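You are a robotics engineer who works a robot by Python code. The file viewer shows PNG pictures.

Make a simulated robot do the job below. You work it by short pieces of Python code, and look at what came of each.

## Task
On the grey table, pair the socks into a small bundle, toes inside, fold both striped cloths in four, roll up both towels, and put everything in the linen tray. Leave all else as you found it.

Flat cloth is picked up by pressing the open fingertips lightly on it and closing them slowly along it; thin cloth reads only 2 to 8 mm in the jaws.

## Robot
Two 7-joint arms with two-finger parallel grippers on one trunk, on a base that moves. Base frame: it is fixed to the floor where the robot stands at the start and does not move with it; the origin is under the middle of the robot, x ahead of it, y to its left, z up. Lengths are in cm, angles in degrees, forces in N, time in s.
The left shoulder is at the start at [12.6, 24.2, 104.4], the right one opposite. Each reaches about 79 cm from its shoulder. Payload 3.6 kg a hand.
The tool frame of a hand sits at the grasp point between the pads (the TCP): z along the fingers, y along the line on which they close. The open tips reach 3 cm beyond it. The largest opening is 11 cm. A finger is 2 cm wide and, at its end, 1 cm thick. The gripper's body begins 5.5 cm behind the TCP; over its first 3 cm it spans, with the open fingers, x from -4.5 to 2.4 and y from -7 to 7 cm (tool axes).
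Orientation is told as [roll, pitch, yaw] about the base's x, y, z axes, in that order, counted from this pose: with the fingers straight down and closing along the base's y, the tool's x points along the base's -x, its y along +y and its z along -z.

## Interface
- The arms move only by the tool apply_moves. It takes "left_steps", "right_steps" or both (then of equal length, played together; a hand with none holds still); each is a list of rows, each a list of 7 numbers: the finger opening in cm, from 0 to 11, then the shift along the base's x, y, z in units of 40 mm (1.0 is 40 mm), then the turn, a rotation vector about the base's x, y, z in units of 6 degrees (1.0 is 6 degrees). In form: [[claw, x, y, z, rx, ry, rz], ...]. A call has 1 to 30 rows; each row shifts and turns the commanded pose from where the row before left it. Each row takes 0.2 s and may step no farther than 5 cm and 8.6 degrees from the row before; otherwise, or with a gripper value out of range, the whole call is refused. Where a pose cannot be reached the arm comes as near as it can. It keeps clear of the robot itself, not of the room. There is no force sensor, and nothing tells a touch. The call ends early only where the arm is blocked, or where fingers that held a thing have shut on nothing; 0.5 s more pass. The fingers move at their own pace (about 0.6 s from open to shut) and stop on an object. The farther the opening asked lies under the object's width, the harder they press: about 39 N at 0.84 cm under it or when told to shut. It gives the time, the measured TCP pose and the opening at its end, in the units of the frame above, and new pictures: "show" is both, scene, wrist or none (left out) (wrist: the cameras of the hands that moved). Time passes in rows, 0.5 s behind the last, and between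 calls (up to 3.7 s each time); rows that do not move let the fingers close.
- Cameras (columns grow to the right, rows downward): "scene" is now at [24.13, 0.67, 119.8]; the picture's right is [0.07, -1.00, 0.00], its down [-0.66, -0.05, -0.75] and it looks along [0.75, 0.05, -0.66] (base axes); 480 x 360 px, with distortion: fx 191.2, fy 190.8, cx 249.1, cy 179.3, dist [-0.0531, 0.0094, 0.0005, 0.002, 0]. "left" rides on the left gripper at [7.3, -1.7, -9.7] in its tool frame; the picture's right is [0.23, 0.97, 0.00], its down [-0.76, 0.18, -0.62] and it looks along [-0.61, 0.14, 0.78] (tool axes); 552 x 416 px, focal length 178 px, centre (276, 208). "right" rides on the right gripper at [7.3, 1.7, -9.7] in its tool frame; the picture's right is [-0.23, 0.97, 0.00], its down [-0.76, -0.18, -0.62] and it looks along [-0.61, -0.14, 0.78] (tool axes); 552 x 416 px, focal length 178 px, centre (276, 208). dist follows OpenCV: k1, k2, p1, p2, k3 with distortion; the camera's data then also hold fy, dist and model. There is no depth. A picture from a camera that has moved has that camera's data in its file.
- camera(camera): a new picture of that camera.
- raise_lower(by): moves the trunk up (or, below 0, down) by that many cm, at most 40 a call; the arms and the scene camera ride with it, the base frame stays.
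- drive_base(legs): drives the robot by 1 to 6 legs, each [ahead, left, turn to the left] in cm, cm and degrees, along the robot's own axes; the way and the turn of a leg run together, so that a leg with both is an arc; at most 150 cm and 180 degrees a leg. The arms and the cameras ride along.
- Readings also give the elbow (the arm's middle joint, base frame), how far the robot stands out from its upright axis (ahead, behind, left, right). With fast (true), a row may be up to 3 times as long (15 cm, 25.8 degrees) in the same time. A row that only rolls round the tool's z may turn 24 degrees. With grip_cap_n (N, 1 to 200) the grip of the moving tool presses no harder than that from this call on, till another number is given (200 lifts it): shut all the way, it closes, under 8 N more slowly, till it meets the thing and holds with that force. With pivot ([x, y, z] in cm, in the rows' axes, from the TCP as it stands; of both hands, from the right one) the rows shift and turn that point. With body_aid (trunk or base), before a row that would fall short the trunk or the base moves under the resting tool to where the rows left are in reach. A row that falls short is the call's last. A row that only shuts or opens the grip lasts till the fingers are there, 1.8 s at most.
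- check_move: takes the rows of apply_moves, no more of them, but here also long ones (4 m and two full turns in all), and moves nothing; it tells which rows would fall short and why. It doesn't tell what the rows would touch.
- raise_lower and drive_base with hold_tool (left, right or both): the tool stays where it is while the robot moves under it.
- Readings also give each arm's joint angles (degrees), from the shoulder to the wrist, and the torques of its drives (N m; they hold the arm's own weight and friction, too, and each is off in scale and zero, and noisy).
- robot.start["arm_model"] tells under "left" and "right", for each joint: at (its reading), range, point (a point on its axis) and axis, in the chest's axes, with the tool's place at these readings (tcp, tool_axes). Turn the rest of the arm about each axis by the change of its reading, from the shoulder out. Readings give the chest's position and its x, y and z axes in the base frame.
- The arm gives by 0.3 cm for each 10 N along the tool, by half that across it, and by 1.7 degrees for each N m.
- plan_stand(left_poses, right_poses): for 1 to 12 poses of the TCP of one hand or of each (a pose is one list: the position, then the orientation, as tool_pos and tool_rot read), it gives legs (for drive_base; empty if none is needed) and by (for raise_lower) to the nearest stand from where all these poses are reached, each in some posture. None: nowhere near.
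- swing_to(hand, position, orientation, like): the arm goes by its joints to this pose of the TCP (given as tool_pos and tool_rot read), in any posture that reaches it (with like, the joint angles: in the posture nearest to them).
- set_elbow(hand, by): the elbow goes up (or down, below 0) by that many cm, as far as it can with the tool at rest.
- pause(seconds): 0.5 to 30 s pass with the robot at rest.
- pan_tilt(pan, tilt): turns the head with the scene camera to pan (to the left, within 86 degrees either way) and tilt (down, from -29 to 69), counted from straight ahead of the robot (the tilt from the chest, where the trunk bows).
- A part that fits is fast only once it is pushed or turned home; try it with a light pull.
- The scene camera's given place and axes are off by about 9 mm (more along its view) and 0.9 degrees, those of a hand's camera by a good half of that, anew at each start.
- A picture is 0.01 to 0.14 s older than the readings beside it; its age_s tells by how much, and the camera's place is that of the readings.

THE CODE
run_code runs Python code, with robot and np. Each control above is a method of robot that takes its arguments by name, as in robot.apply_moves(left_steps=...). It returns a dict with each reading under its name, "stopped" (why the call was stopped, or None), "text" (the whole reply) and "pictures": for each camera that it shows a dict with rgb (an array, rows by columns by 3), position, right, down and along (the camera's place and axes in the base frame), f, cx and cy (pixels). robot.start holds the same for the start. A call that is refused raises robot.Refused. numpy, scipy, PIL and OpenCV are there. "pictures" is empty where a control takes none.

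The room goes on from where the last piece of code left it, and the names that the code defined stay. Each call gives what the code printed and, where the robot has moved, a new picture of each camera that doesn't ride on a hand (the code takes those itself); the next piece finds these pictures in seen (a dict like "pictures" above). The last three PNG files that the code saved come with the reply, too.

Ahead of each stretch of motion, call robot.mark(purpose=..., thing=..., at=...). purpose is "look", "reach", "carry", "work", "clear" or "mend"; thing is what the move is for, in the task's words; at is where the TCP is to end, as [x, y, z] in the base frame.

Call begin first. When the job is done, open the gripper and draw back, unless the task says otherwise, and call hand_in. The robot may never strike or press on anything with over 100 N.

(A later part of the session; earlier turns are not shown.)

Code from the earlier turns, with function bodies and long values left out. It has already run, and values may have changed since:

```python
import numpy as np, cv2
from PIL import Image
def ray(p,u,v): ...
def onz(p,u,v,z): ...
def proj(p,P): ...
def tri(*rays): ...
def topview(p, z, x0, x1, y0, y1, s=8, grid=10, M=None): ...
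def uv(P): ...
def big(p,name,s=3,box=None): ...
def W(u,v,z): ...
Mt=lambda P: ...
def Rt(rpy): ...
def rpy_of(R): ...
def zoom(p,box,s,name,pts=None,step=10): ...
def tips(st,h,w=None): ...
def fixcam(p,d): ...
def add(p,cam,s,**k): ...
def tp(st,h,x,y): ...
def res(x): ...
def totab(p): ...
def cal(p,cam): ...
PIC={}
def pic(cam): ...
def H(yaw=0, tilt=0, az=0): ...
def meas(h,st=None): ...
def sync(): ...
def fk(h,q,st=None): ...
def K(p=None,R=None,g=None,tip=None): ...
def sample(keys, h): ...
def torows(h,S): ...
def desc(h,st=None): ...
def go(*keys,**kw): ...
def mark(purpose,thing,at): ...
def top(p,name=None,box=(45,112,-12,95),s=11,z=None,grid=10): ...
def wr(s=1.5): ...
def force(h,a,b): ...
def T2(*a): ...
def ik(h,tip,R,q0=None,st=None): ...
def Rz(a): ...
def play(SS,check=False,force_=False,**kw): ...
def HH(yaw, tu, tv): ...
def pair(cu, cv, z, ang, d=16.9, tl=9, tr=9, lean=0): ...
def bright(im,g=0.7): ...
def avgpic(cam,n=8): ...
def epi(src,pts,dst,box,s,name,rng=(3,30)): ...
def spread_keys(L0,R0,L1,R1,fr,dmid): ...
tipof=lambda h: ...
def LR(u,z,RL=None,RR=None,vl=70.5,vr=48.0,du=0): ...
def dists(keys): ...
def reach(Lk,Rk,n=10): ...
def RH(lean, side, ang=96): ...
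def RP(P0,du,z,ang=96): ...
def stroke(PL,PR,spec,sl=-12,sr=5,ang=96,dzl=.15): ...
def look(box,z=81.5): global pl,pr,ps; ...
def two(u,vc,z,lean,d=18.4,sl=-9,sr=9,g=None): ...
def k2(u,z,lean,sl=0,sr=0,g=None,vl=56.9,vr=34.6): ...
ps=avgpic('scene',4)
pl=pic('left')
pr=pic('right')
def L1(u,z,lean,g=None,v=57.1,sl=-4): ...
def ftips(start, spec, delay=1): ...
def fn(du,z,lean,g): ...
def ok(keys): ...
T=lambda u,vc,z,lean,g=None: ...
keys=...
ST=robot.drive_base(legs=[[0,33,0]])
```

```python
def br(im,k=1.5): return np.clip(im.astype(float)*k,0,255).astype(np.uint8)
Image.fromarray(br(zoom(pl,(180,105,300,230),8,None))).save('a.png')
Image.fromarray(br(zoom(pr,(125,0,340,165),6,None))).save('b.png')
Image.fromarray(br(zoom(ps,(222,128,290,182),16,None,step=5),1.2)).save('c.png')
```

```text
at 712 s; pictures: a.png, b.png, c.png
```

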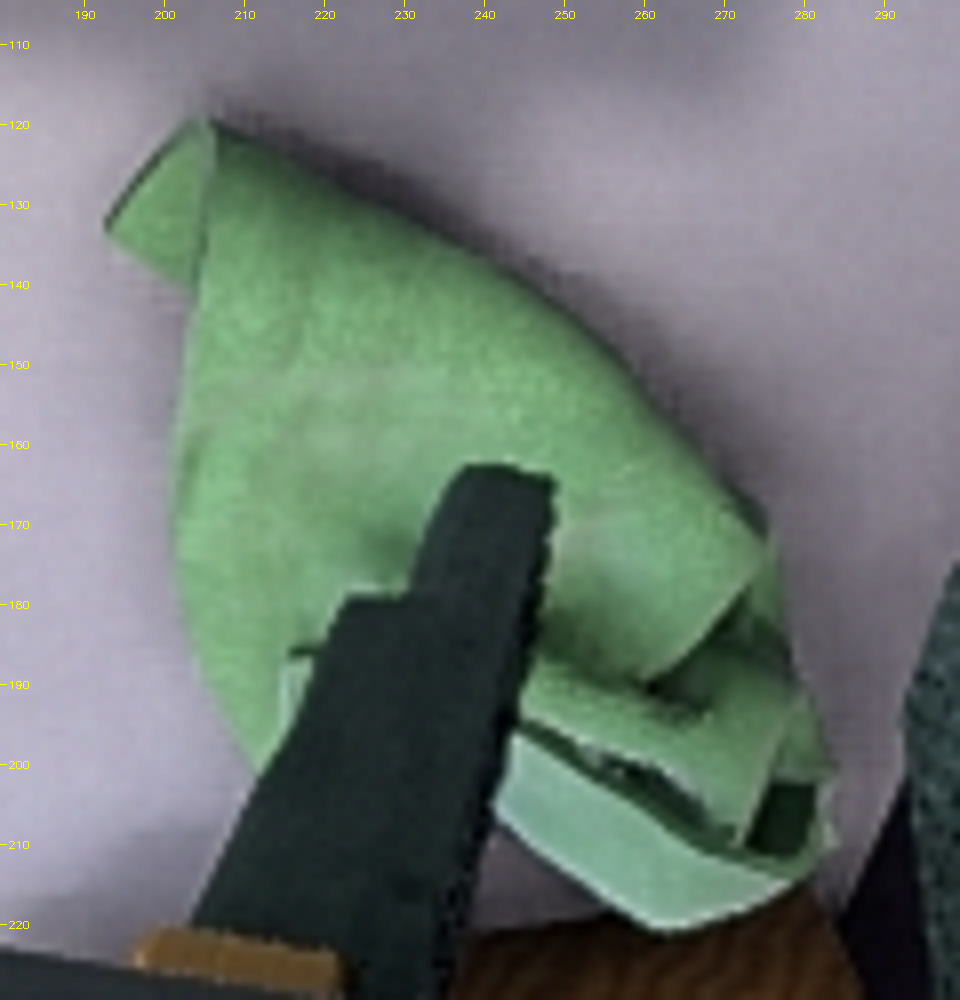

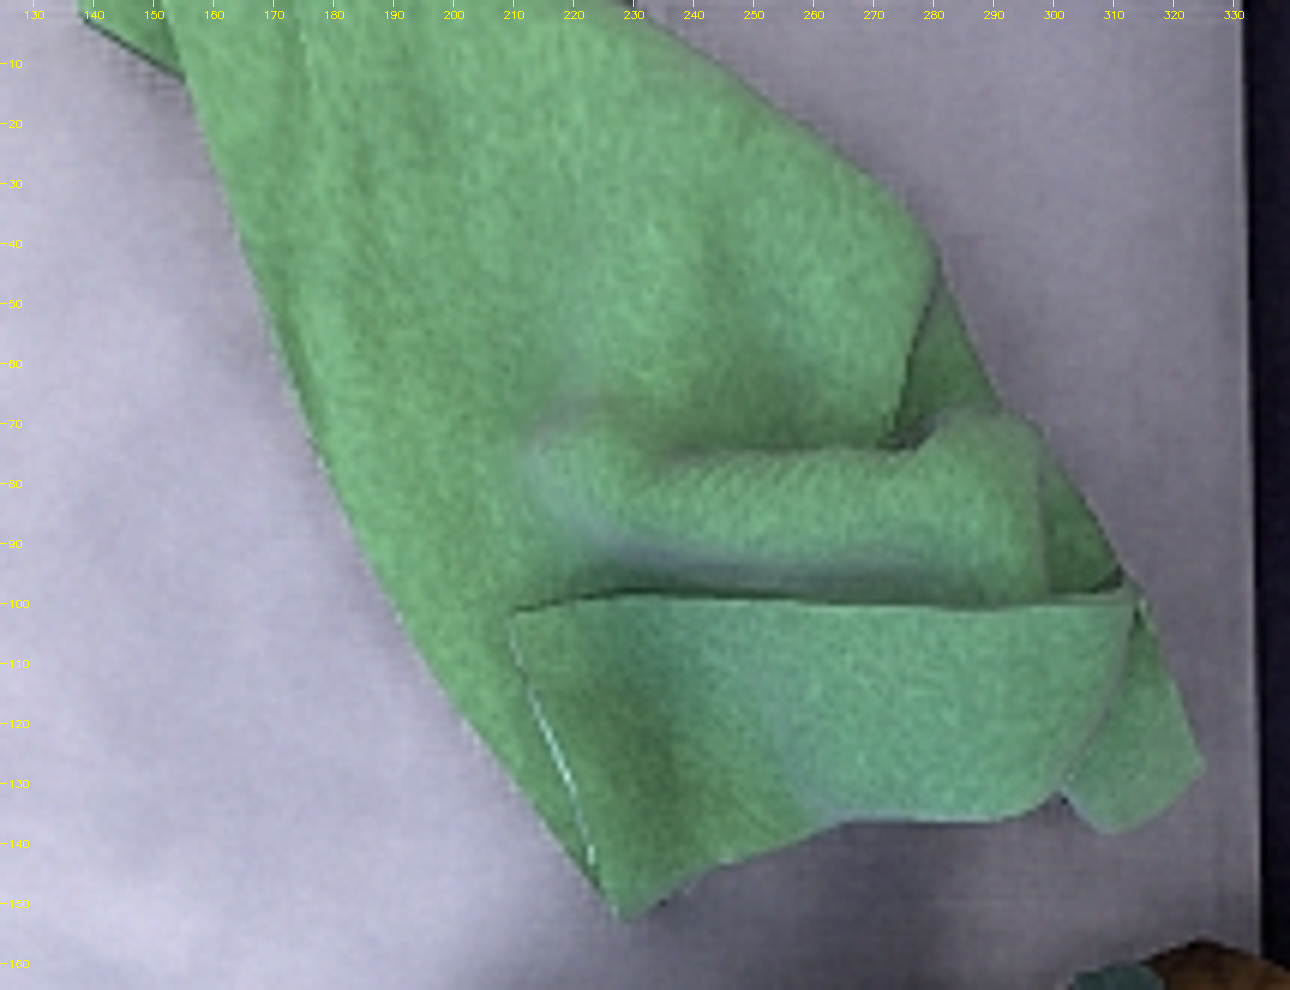

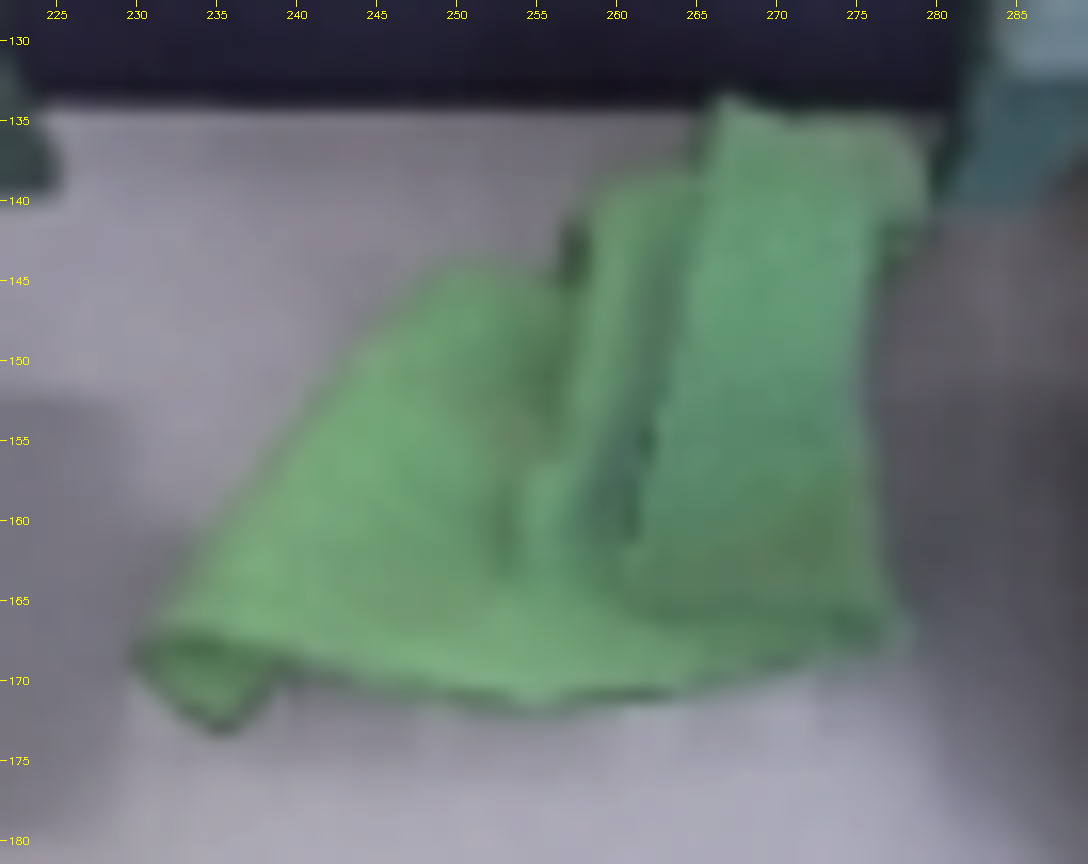

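```python
print('B',T2(('right',209.5,101.5),('left',214.7,188),('scene',261,166)))
print('B rl',T2(('right',209.5,101.5),('left',214.7,188)))
print('A',onz(pl,192.7,132.5,80.45).round(1),onz(ps,235.2,173.2,80.45).round(1),T2(('left',192.7,132.5),('scene',235.2,173.2)))
print('foldA',T2(('left',205.5,119.5),('scene',230.3,168)))
print('foldB',T2(('right',229,153),('scene',278,167.5)))
print('far',T2(('right',313,98),('scene',267,133.5),('left',281,211)))
im=epi('right',[(209.5,101.5),(230,98.5),(250,99.5),(270,100),(214,118),(219,130),(223,143)],'scene',(240,128,290,182),20,'a.png',(80,86))
```

```text
B (array([90.4, 40.7, 82. ]), [0.42, 0.37, 0.41])
B rl (array([90.5, 40.9, 82.7]), [0.23, 0.23])
A [88.  49.1 80.4] [87.8 49.9 80.4] (array([87.8, 49.6, 80.9]), [0.33, 0.33])
foldA (array([89.4, 51.5, 81.5]), [0.15, 0.15])
foldB (array([90.8, 34.3, 80.1]), [0.11, 0.11])
far (array([101. ,  38.5,  87.7]), [0.13, 0.19, 0.13])
at 712 s; pictures: a.png
```

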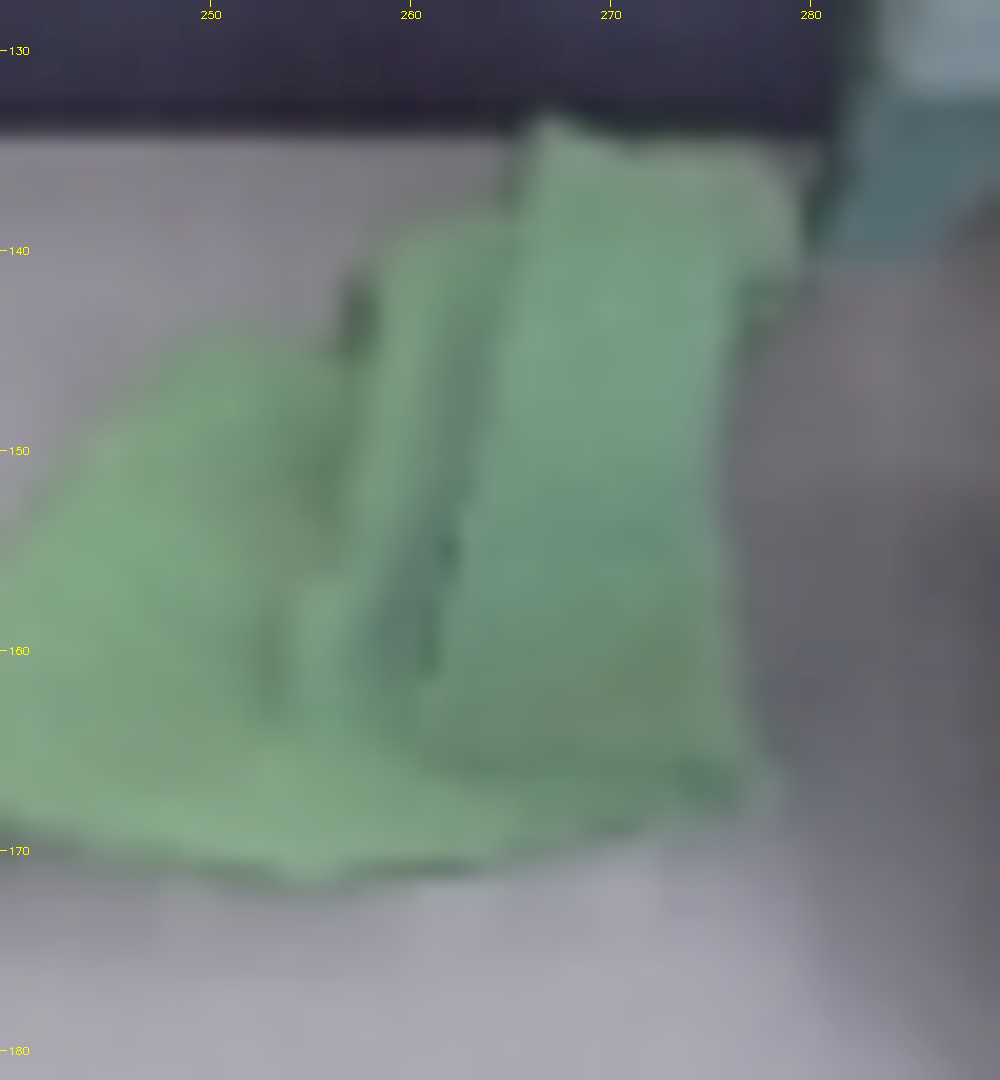

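```python
mark('reach','green towel',(89.5,39.8,84))
keys=[(4,K(tip=(85.5,46,90),R=RH(38,-9,90),g=3.0),K(tip=(87,25,96.5),R=RH(18,3,90))),(3,K(tip=(86.5,39.9,85.2),R=RH(48,-8,90),g=2.8),K(tip=(85,23,96),R=RH(15,3,90)))]
if ok(keys):
    r=go(*keys)
    ps=avgpic('scene',6);pl=avgpic('left',4)
    Image.fromarray(br(zoom(pl,(200,90,380,230),7,None))).save('a.png')
```

```text
l tip [86.53 39.88 85.19] z[ 0.73 -0.14 -0.66] y[ 0.67 -0.    0.74] w 2.70 q [81, 6, -104, 88, 45, -81, 33] err [ 0.04 -0.01 -0.01]
r tip [84.95 22.89 96.  ] z[ 0.26  0.06 -0.96] y[0.97 0.   0.26] w 3.94 q [122, 41, -126, 100, -104, 66, -52] err [-0.05 -0.12 -0.  ]
at 715 s; pictures: scene, a.png
```

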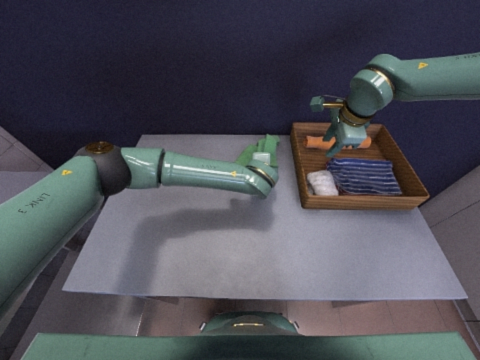

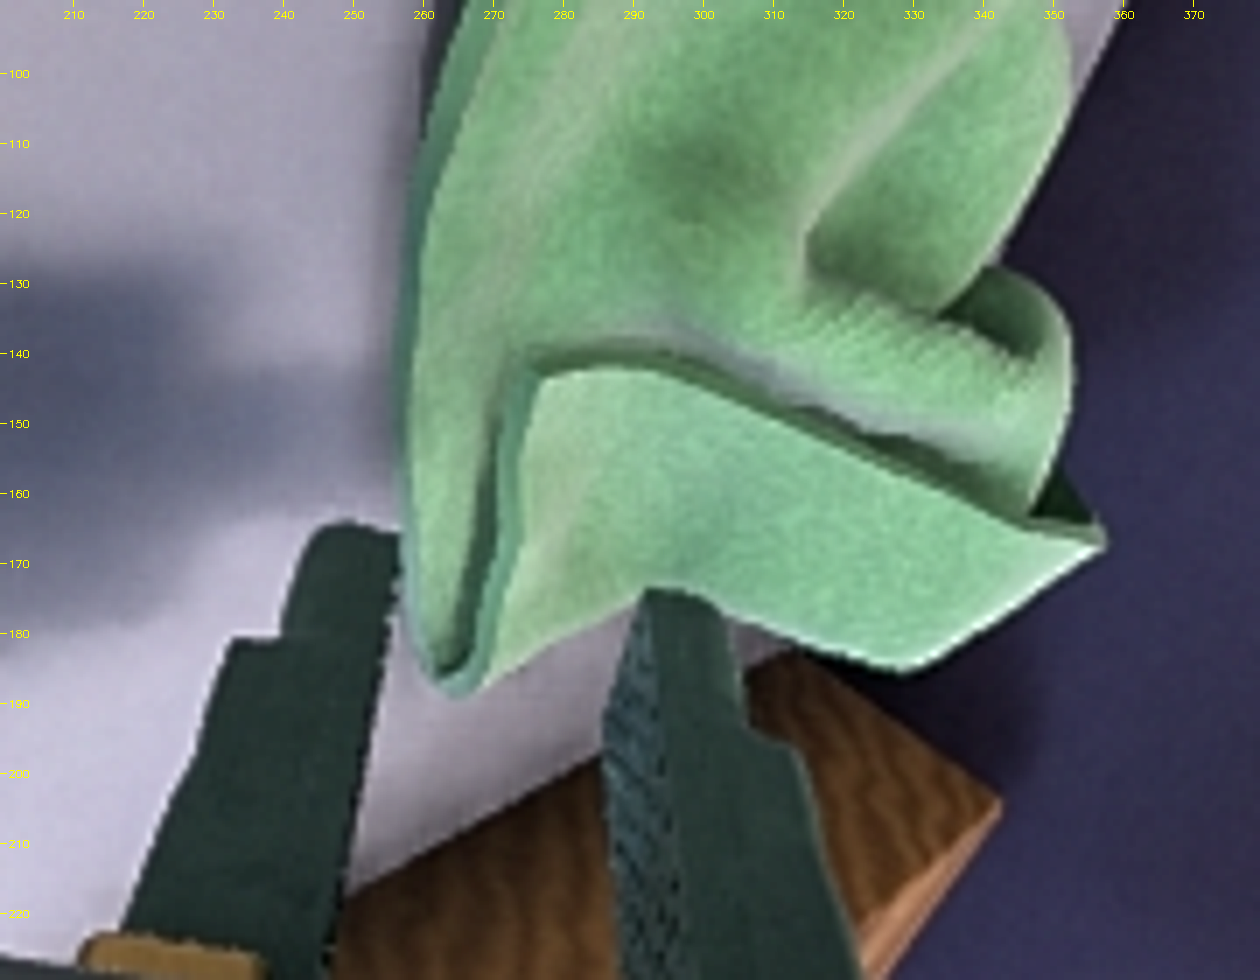

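```python
print('B',T2(('right',209.7,101.6),('left',275.8,143)))
print('foldB',T2(('right',229,153),('left',265,189)))
print('far',T2(('right',313,98),('left',357.5,167)))
im=epi('right',[(209.7,101.6),(230,98.5),(250,99.5),(214,118),(219,130),(190,99),(203,122)],'left',(240,110,340,200),12,'a.png',(15,32))
for nm,a,b in [('e1',(230,98.5),(289,142)),('e2',(250,99.5),(305,146.5))]:
    print(nm,T2(('right',*a),('left',*b)))
for z in (80.5,81,81.5,82): print(z,onz(pl,259.5,143,z).round(1),onz(pl,269,143,z).round(1),onz(pl,275.8,143,z).round(1),onz(pl,273,165,z).round(1))
```

```text
B (array([90.6, 40.6, 81.6]), [0.31, 0.31])
foldB (array([90.5, 34.4, 81.7]), [0.25, 0.25])
far (array([100.7,  38.4,  88. ]), [0.29, 0.29])
e1 (array([93.1, 40.3, 81.6]), [0.39, 0.39])
e2 (array([95.3, 39.6, 82.5]), [0.34, 0.34])
80.5 [89.3 40.  80.5] [90.7 39.7 80.5] [91.9 39.5 80.5] [92.4 36.3 80.5]
81 [88.7 40.4 81. ] [90.1 40.1 81. ] [91.2 39.9 81. ] [91.7 36.9 81. ]
81.5 [88.2 40.8 81.5] [89.5 40.5 81.5] [90.6 40.3 81.5] [91.1 37.4 81.5]
82 [87.6 41.2 82. ] [88.9 40.9 82. ] [89.9 40.7 82. ] [90.4 38.  82. ]
at 715 s; pictures: a.png
```

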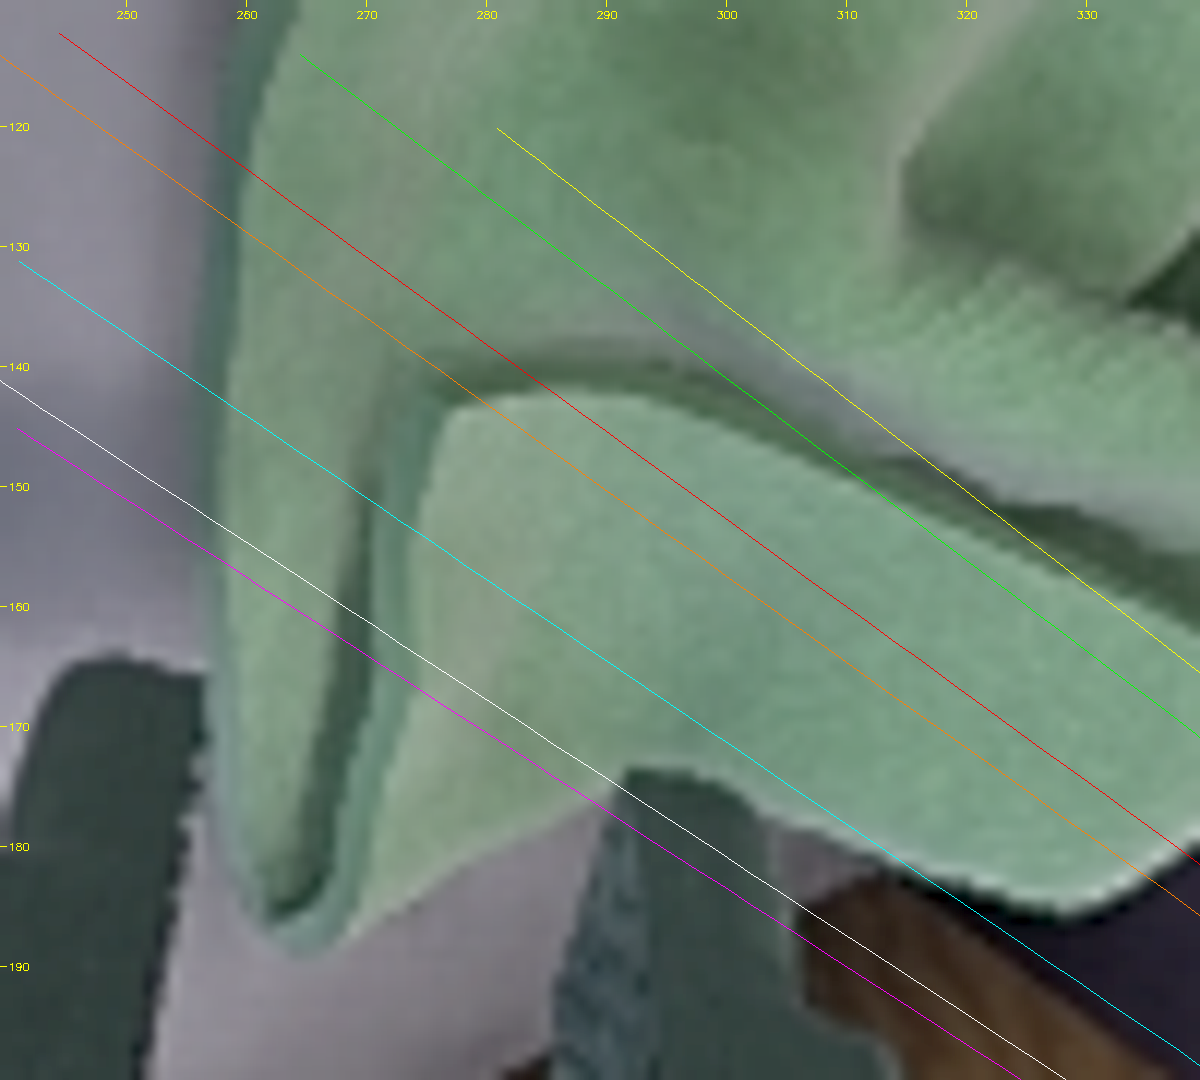

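```python
PIC['l0']=pl
keys=[(5,K(tip=(91.0,39.3,84.0),R=RH(12,-3,90),g=3.2),None)]
if ok(keys):
    r=go(*keys)
    pl=avgpic('left',4)
    im=epi('l0',[(275.8,143),(265,189),(357.5,167),(273.5,165),(259.5,143),(290,141.8)],'left',(220,100,340,220),9,'a.png',(12,30))
```

```text
l tip [90.99 39.26 83.97] z[ 0.21 -0.05 -0.98] y[ 0.98 -0.    0.21] w 3.31 q [84, -16, -90, 28, 96, -82, -20] err [-0.   -0.04 -0.03]
at 716 s; pictures: scene, a.png
```

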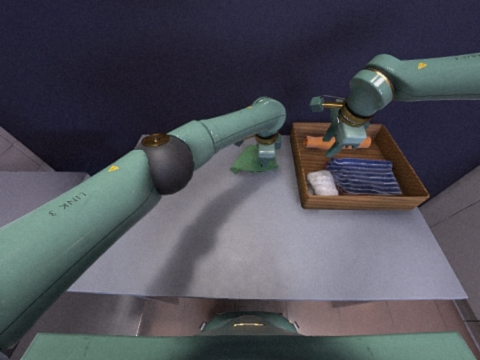

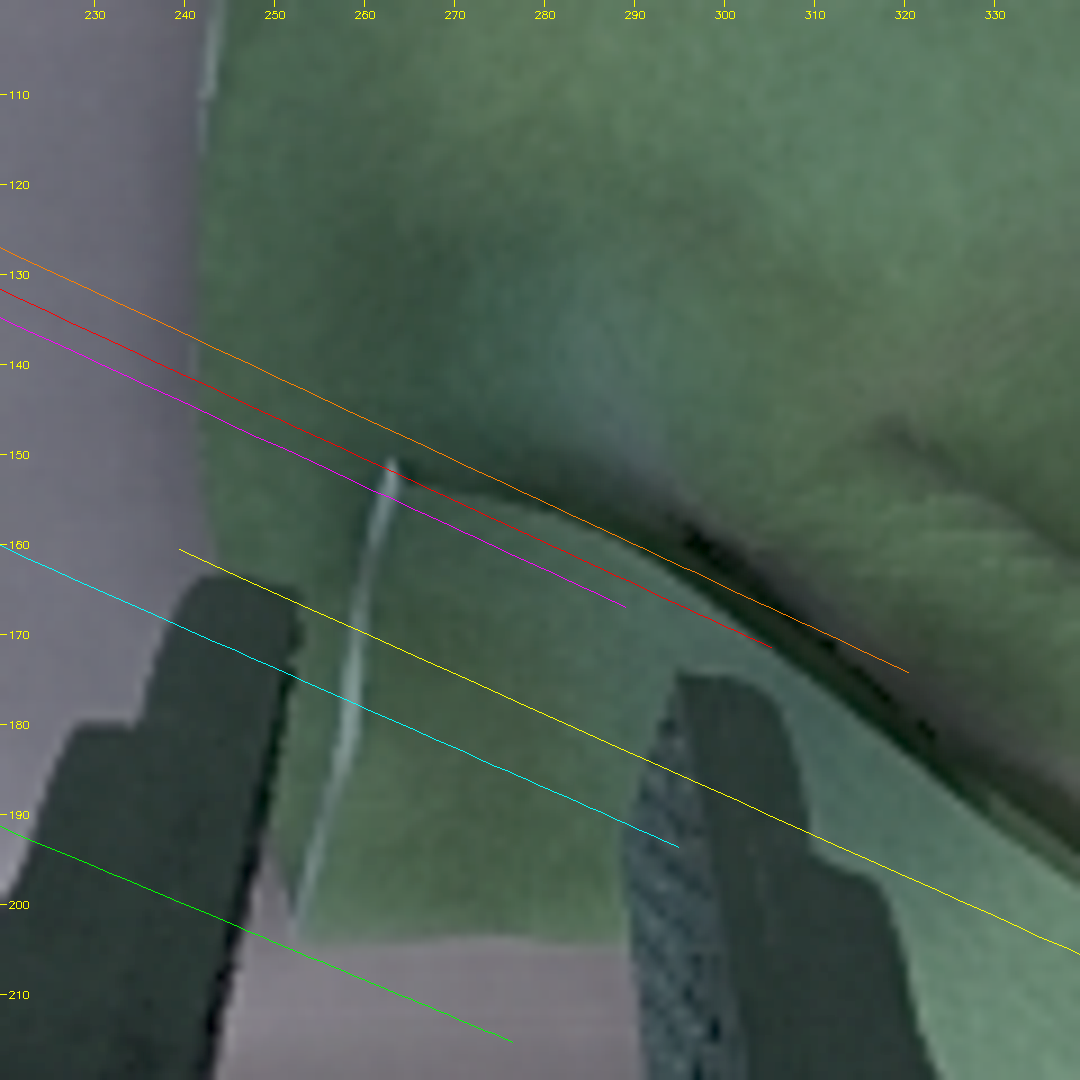

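```python
print('B',T2(('l0',275.8,143),('left',263.7,153)))
print('edge',T2(('l0',273.5,165),('left',259.5,178.5)))
print('main edge',T2(('l0',259.5,143),('left',241.8,145)))
print('fold',T2(('l0',266,188.5),('left',253,204)))
print(pl['position'])
```

```text
B (array([90.4, 40.4, 81.6]), [0.03, 0.03])
edge (array([90.4, 38. , 82.1]), [0.02, 0.02])
main edge (array([88.5, 40.6, 81.2]), [0.0, 0.0])
fold (array([90.3, 34.5, 81.9]), [0.04, 0.04])
[86.97231607 47.08238397 95.98499647]
at 716 s; pictures: none, as the robot has not moved
```

```python
R_=RH(6,-2,90)
keys=[(3,K(tip=(91.2,39.1,81.05),R=R_,g=3.4),None),(7,K(tip=(92.1,39.1,81.0),R=RH(8,-2,90),g=0),None),(1,K(tip=(92.1,39.1,81.0)),None),(3,K(tip=(91.7,40.0,84.5),R=RH(10,-4,90)),None)]
if ok(keys):
    r=go(*keys)
    ps=avgpic('scene',6);pl=avgpic('left',4)
    Image.fromarray(br(zoom(pl,(180,70,380,240),6,None))).save('a.png');big(ps,'s.png',8,box=(205,110,305,190))
```

```text
left hand would fall short: row 2, 3 (row 2: joint 2 at its end (1 is at the shoulder); short by 1.4 cm and 2.0 degrees; another posture of the arm reaches the last pose; with body_aid the robot looks for a place from which the rows are in reach)
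at 716 s; pictures: scene
```

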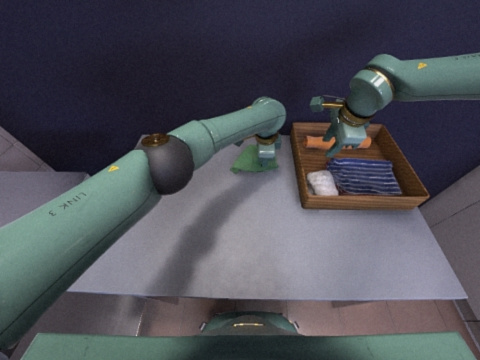

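```python
for ln,sl in ((6,-10),(8,-10),(8,-13),(10,-13),(12,-13),(8,-17)):
    keys=[(3,K(tip=(91.2,39.1,81.15),R=RH(ln,sl,90),g=3.4),None),(7,K(tip=(92.1,39.1,81.1),R=RH(ln+3,sl,90),g=0),None),(1,K(tip=(92.1,39.1,81.1)),None),(3,K(tip=(91.7,40.0,84.5),R=RH(ln+5,sl,90)),None)]
    print(ln,sl,ok(keys))
```

```text
left hand would fall short: row 2, 3 (row 2: joint 2 at its end (1 is at the shoulder); short by 0.7 cm and 2.0 degrees; another posture of the arm reaches the last pose; with body_aid the robot looks for a place from which the rows are in reach)
6 -10 False
left hand would fall short: row 3 (row 3: the arm is stretched; short by 0.6 cm and 2.0 degrees; another posture of the arm reaches the last pose; with body_aid the robot looks for a place from which the rows are in reach)
8 -10 False
8 -13 True
10 -13 True
12 -13 True
8 -17 True
at 716 s; pictures: scene
```

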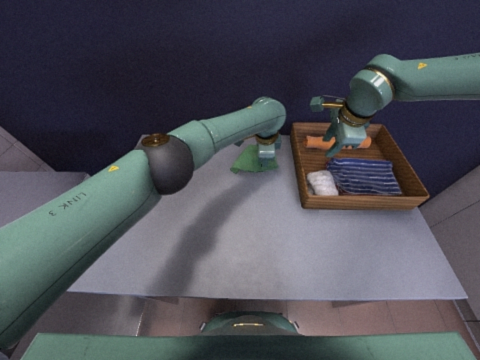

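```python
keys=[(3,K(tip=(91.2,39.1,81.27),R=RH(8,-15,90),g=3.4),None),(7,K(tip=(92.1,39.1,81.15),R=RH(10,-15,90),g=0),None),(1,K(tip=(92.1,39.1,81.15)),None),(3,K(tip=(91.5,40.0,84.8),R=RH(12,-14,90)),None)]
if ok(keys):
    r=go(*keys)
    ps=avgpic('scene',6);pl=avgpic('left',4)
    Image.fromarray(br(zoom(pl,(180,70,380,240),6,None))).save('a.png');big(ps,'s.png',8,box=(205,110,305,190))
```

```text
l tip [91.49 39.99 84.73] z[ 0.2  -0.24 -0.95] y[0.98 0.   0.2 ] w 0.64 q [83, -4, -87, 44, 99, -75, -23] err [ 0.   -0.01 -0.07]
at 720 s; pictures: scene, a.png, s.png
```

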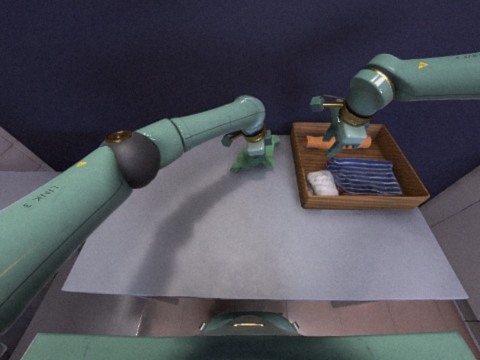

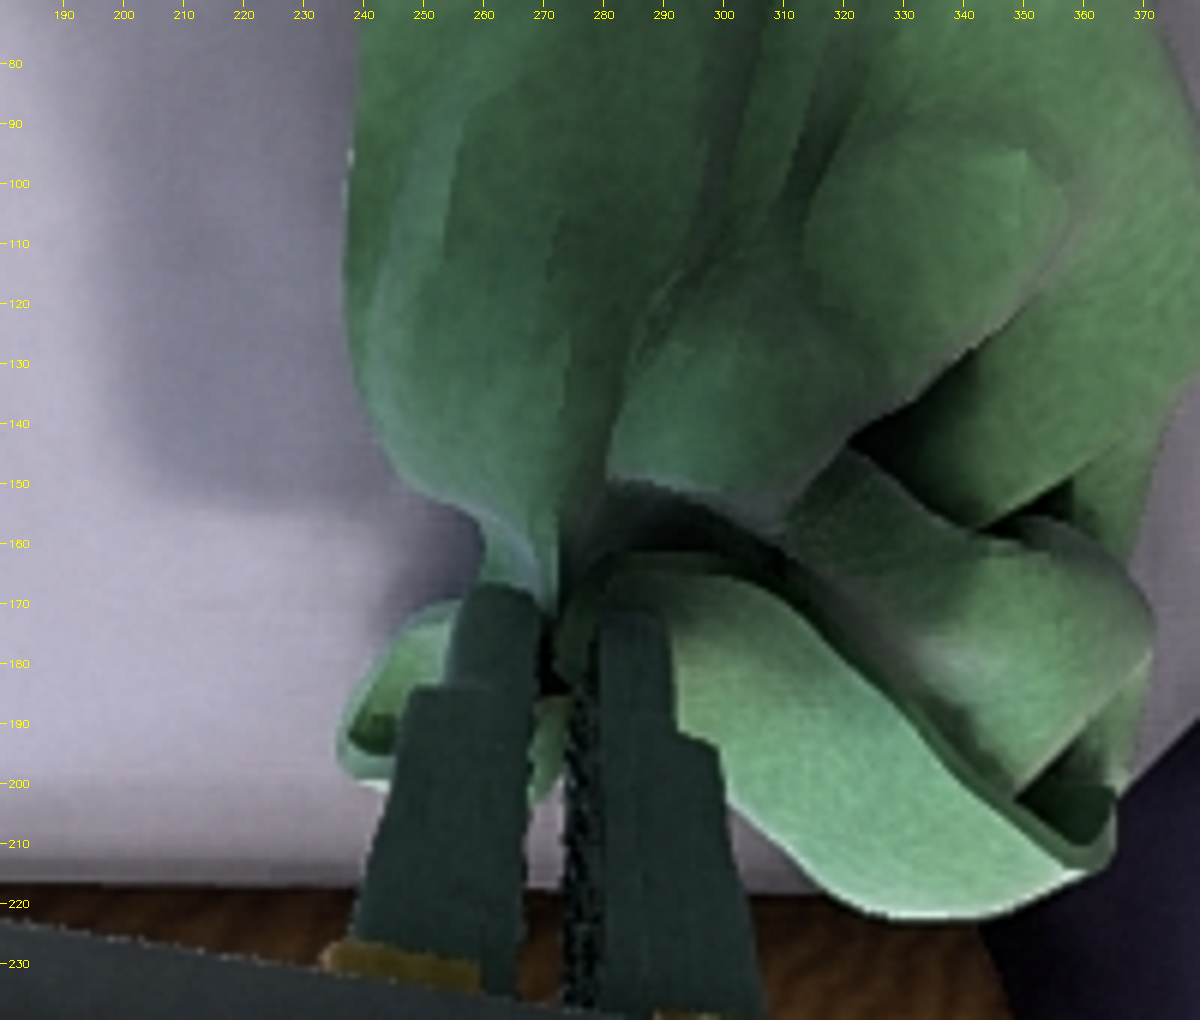

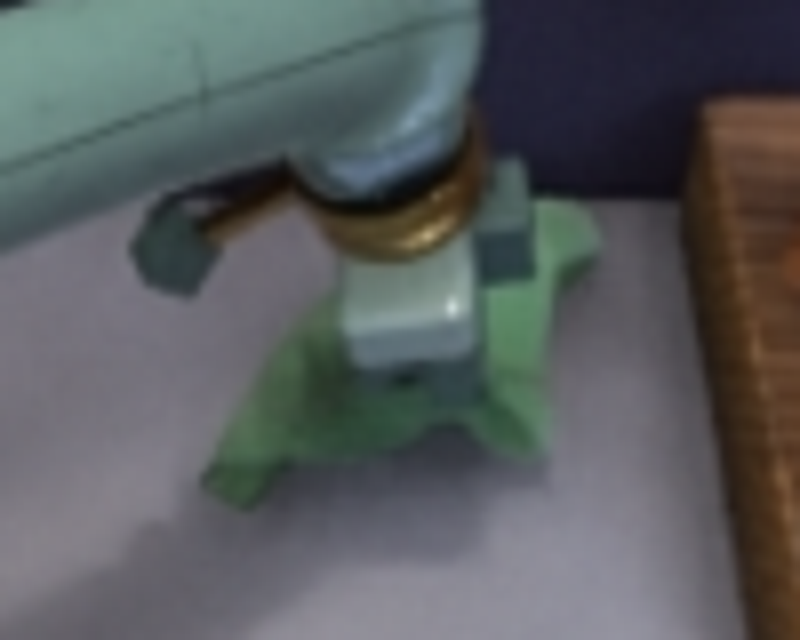

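```python
mark('mend','green towel',(91.5,40,84.7))
keys=[(2,K(tip=(92.0,39.3,81.8),R=RH(10,-15,90)),None),(2,K(tip=(91.8,39.3,81.75),g=1.5),None),(2,K(tip=(91.8,39.3,81.75),g=1.5),None),(3,K(tip=(92.3,39.3,81.65),g=0),None),(1,K(tip=(92.3,39.3,81.65)),None),(3,K(tip=(91.3,40.8,85.6),R=RH(12,-14,90)),None)]
if ok(keys):
    r=go(*keys)
    ps=avgpic('scene',6);pl=avgpic('left',4)
    Image.fromarray(br(zoom(pl,(180,70,380,240),6,None))).save('a.png');big(ps,'s.png',8,box=(205,110,305,190))
```

```text
l tip [91.32 40.72 85.54] z[ 0.2  -0.24 -0.95] y[0.98 0.   0.2 ] w 0.87 q [83, -1, -86, 48, 98, -77, -20] err [ 0.03 -0.09 -0.06]
at 723 s; pictures: scene, a.png, s.png
```

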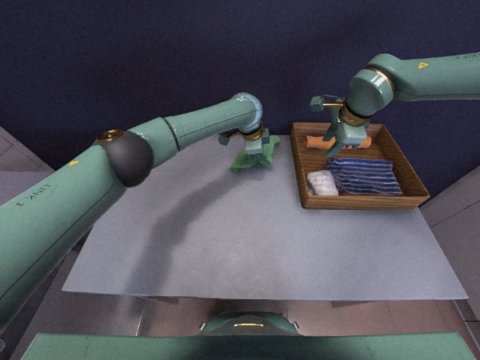

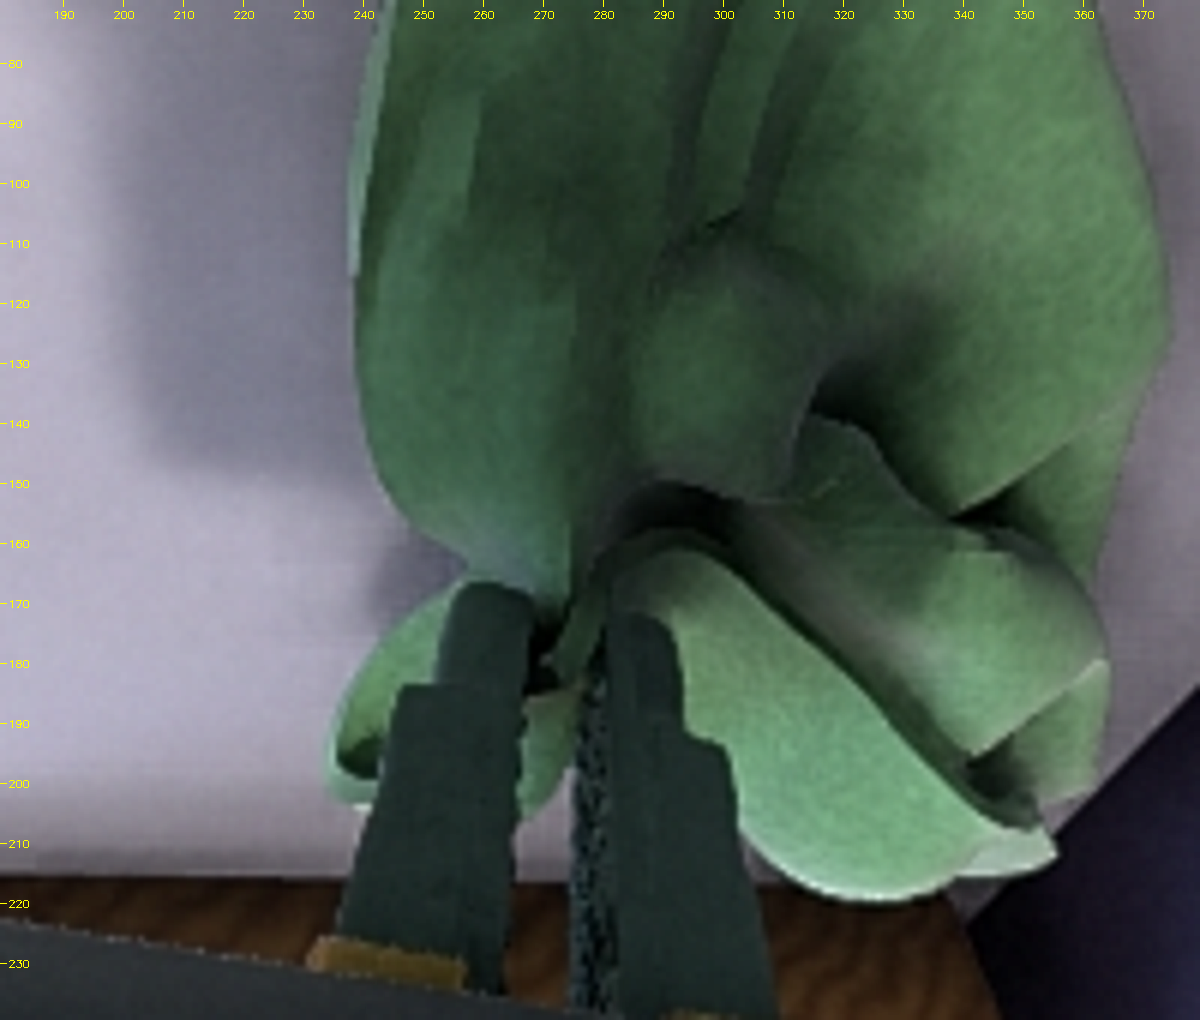

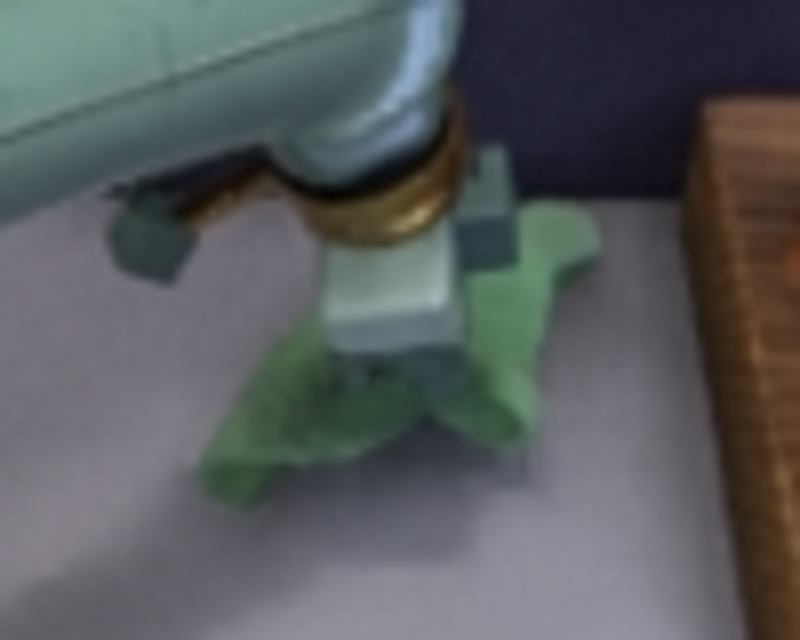

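```python
keys=[(2,K(tip=(93.3,40.5,84.2),R=RH(14,-15,90)),None),(2,K(tip=(93.3,40.7,84.6),g=2.6),None),(2,K(tip=(91,44,88.5),R=RH(10,-12,90),g=3.0),None),(3,K(tip=(87.6,49.6,84.5),R=RH(0,-6,90),g=3.0),None)]
if ok(keys):
    mark('reach','green towel',(88.5,49.6,83.3))
    r=go(*keys)
    look((82,110,26,58),z=80.6)
    Image.fromarray(br(zoom(pl,(180,70,380,240),6,None))).save('w.png')
```

```text
l tip [87.66 49.58 84.46] z[-0.   -0.1  -0.99] y[ 1. -0. -0.] w 3.04 q [84, 8, -88, 55, 110, -92, -16] err [ 0.07 -0.02 -0.04]
at 725 s; pictures: scene, s.png, a.png, w.png
```

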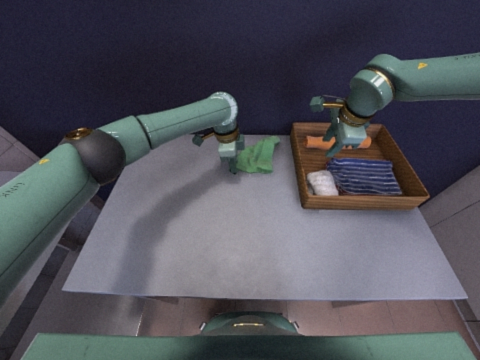

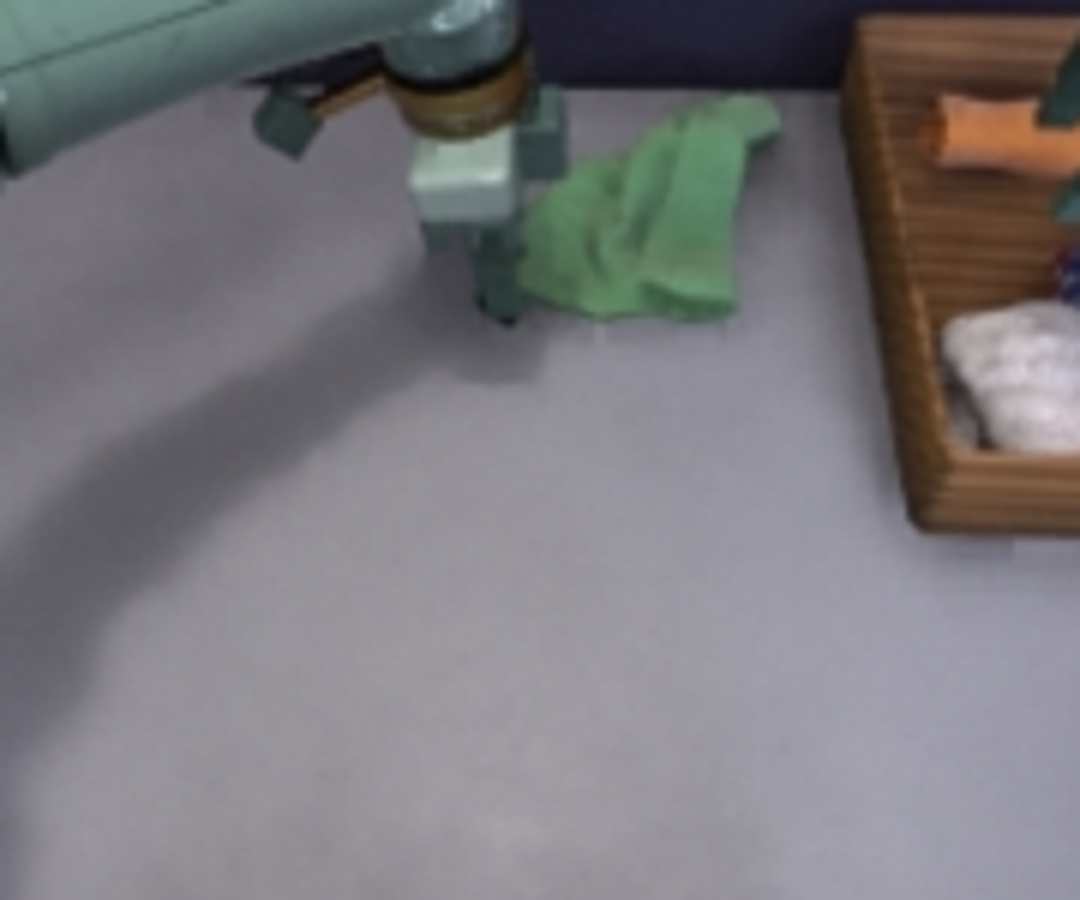

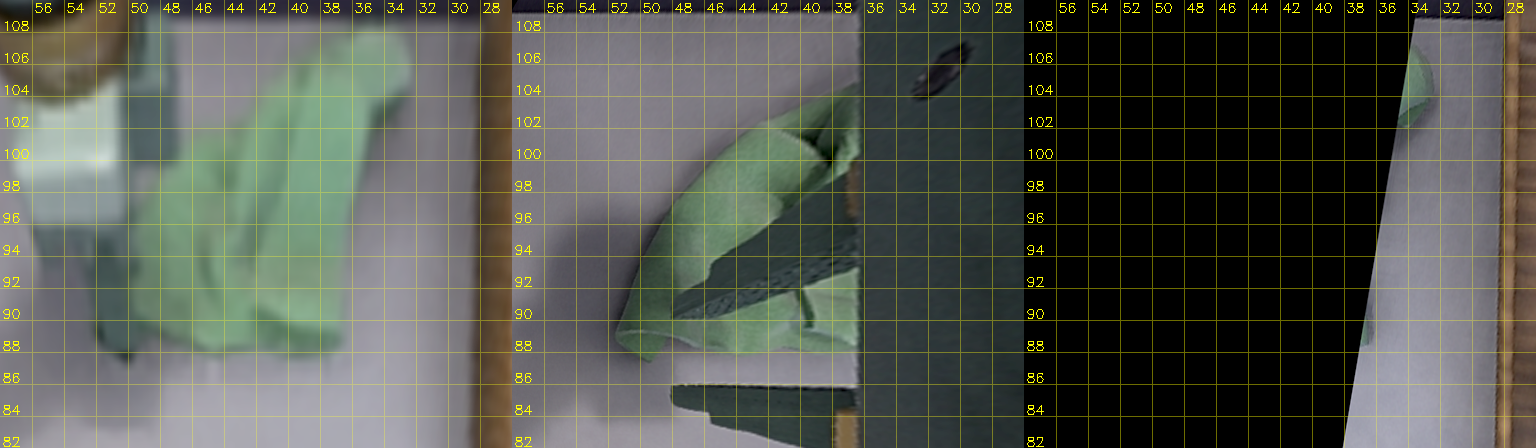

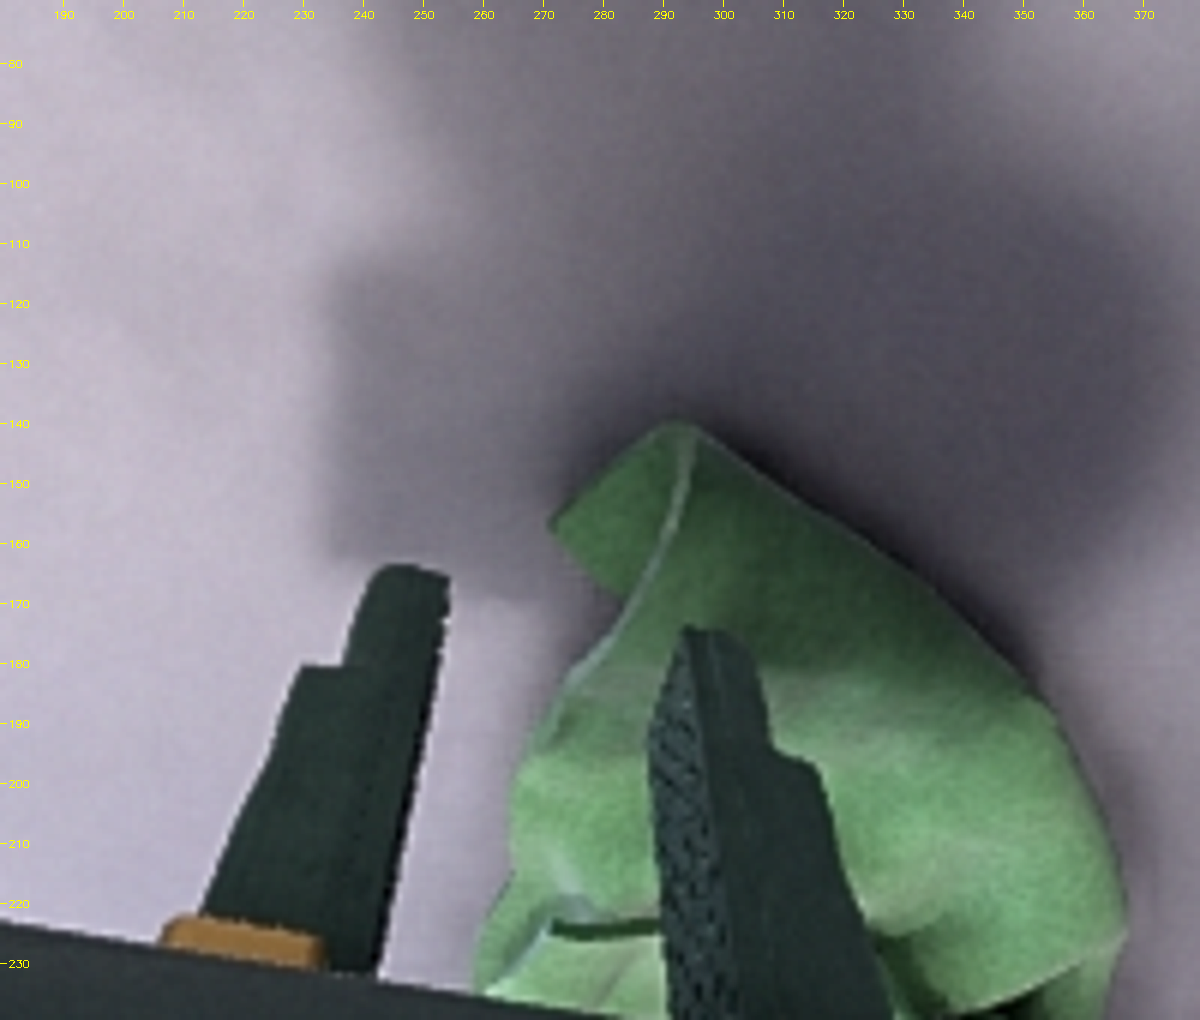

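```python
R_=RH(7,-3,90)
keys=[(3,K(tip=(86.8,49.5,81.05),R=R_,g=2.9),None),(2,K(tip=(87.8,49.5,80.75)),None),(1,K(tip=(87.85,49.5,80.5)),None),(6,K(tip=(88.95,49.5,80.42),R=RH(3,-3,90),g=0),None),(1,K(tip=(88.95,49.5,80.42)),None),(3,K(tip=(85.5,50.0,84.5),R=RH(3,-5,90)),None)]
if ok(keys):
    r=go(*keys)
    ps=avgpic('scene',6);pl=avgpic('left',4)
    Image.fromarray(br(zoom(pl,(180,70,380,240),6,None))).save('a.png')
```

```text
l tip [85.53 49.96 84.45] z[ 0.05 -0.08 -1.  ] y[ 1.   -0.    0.05] w 0.12 q [85, 13, -92, 69, 106, -90, -8] err [ 0.02 -0.05 -0.04]
at 729 s; pictures: scene, a.png
```

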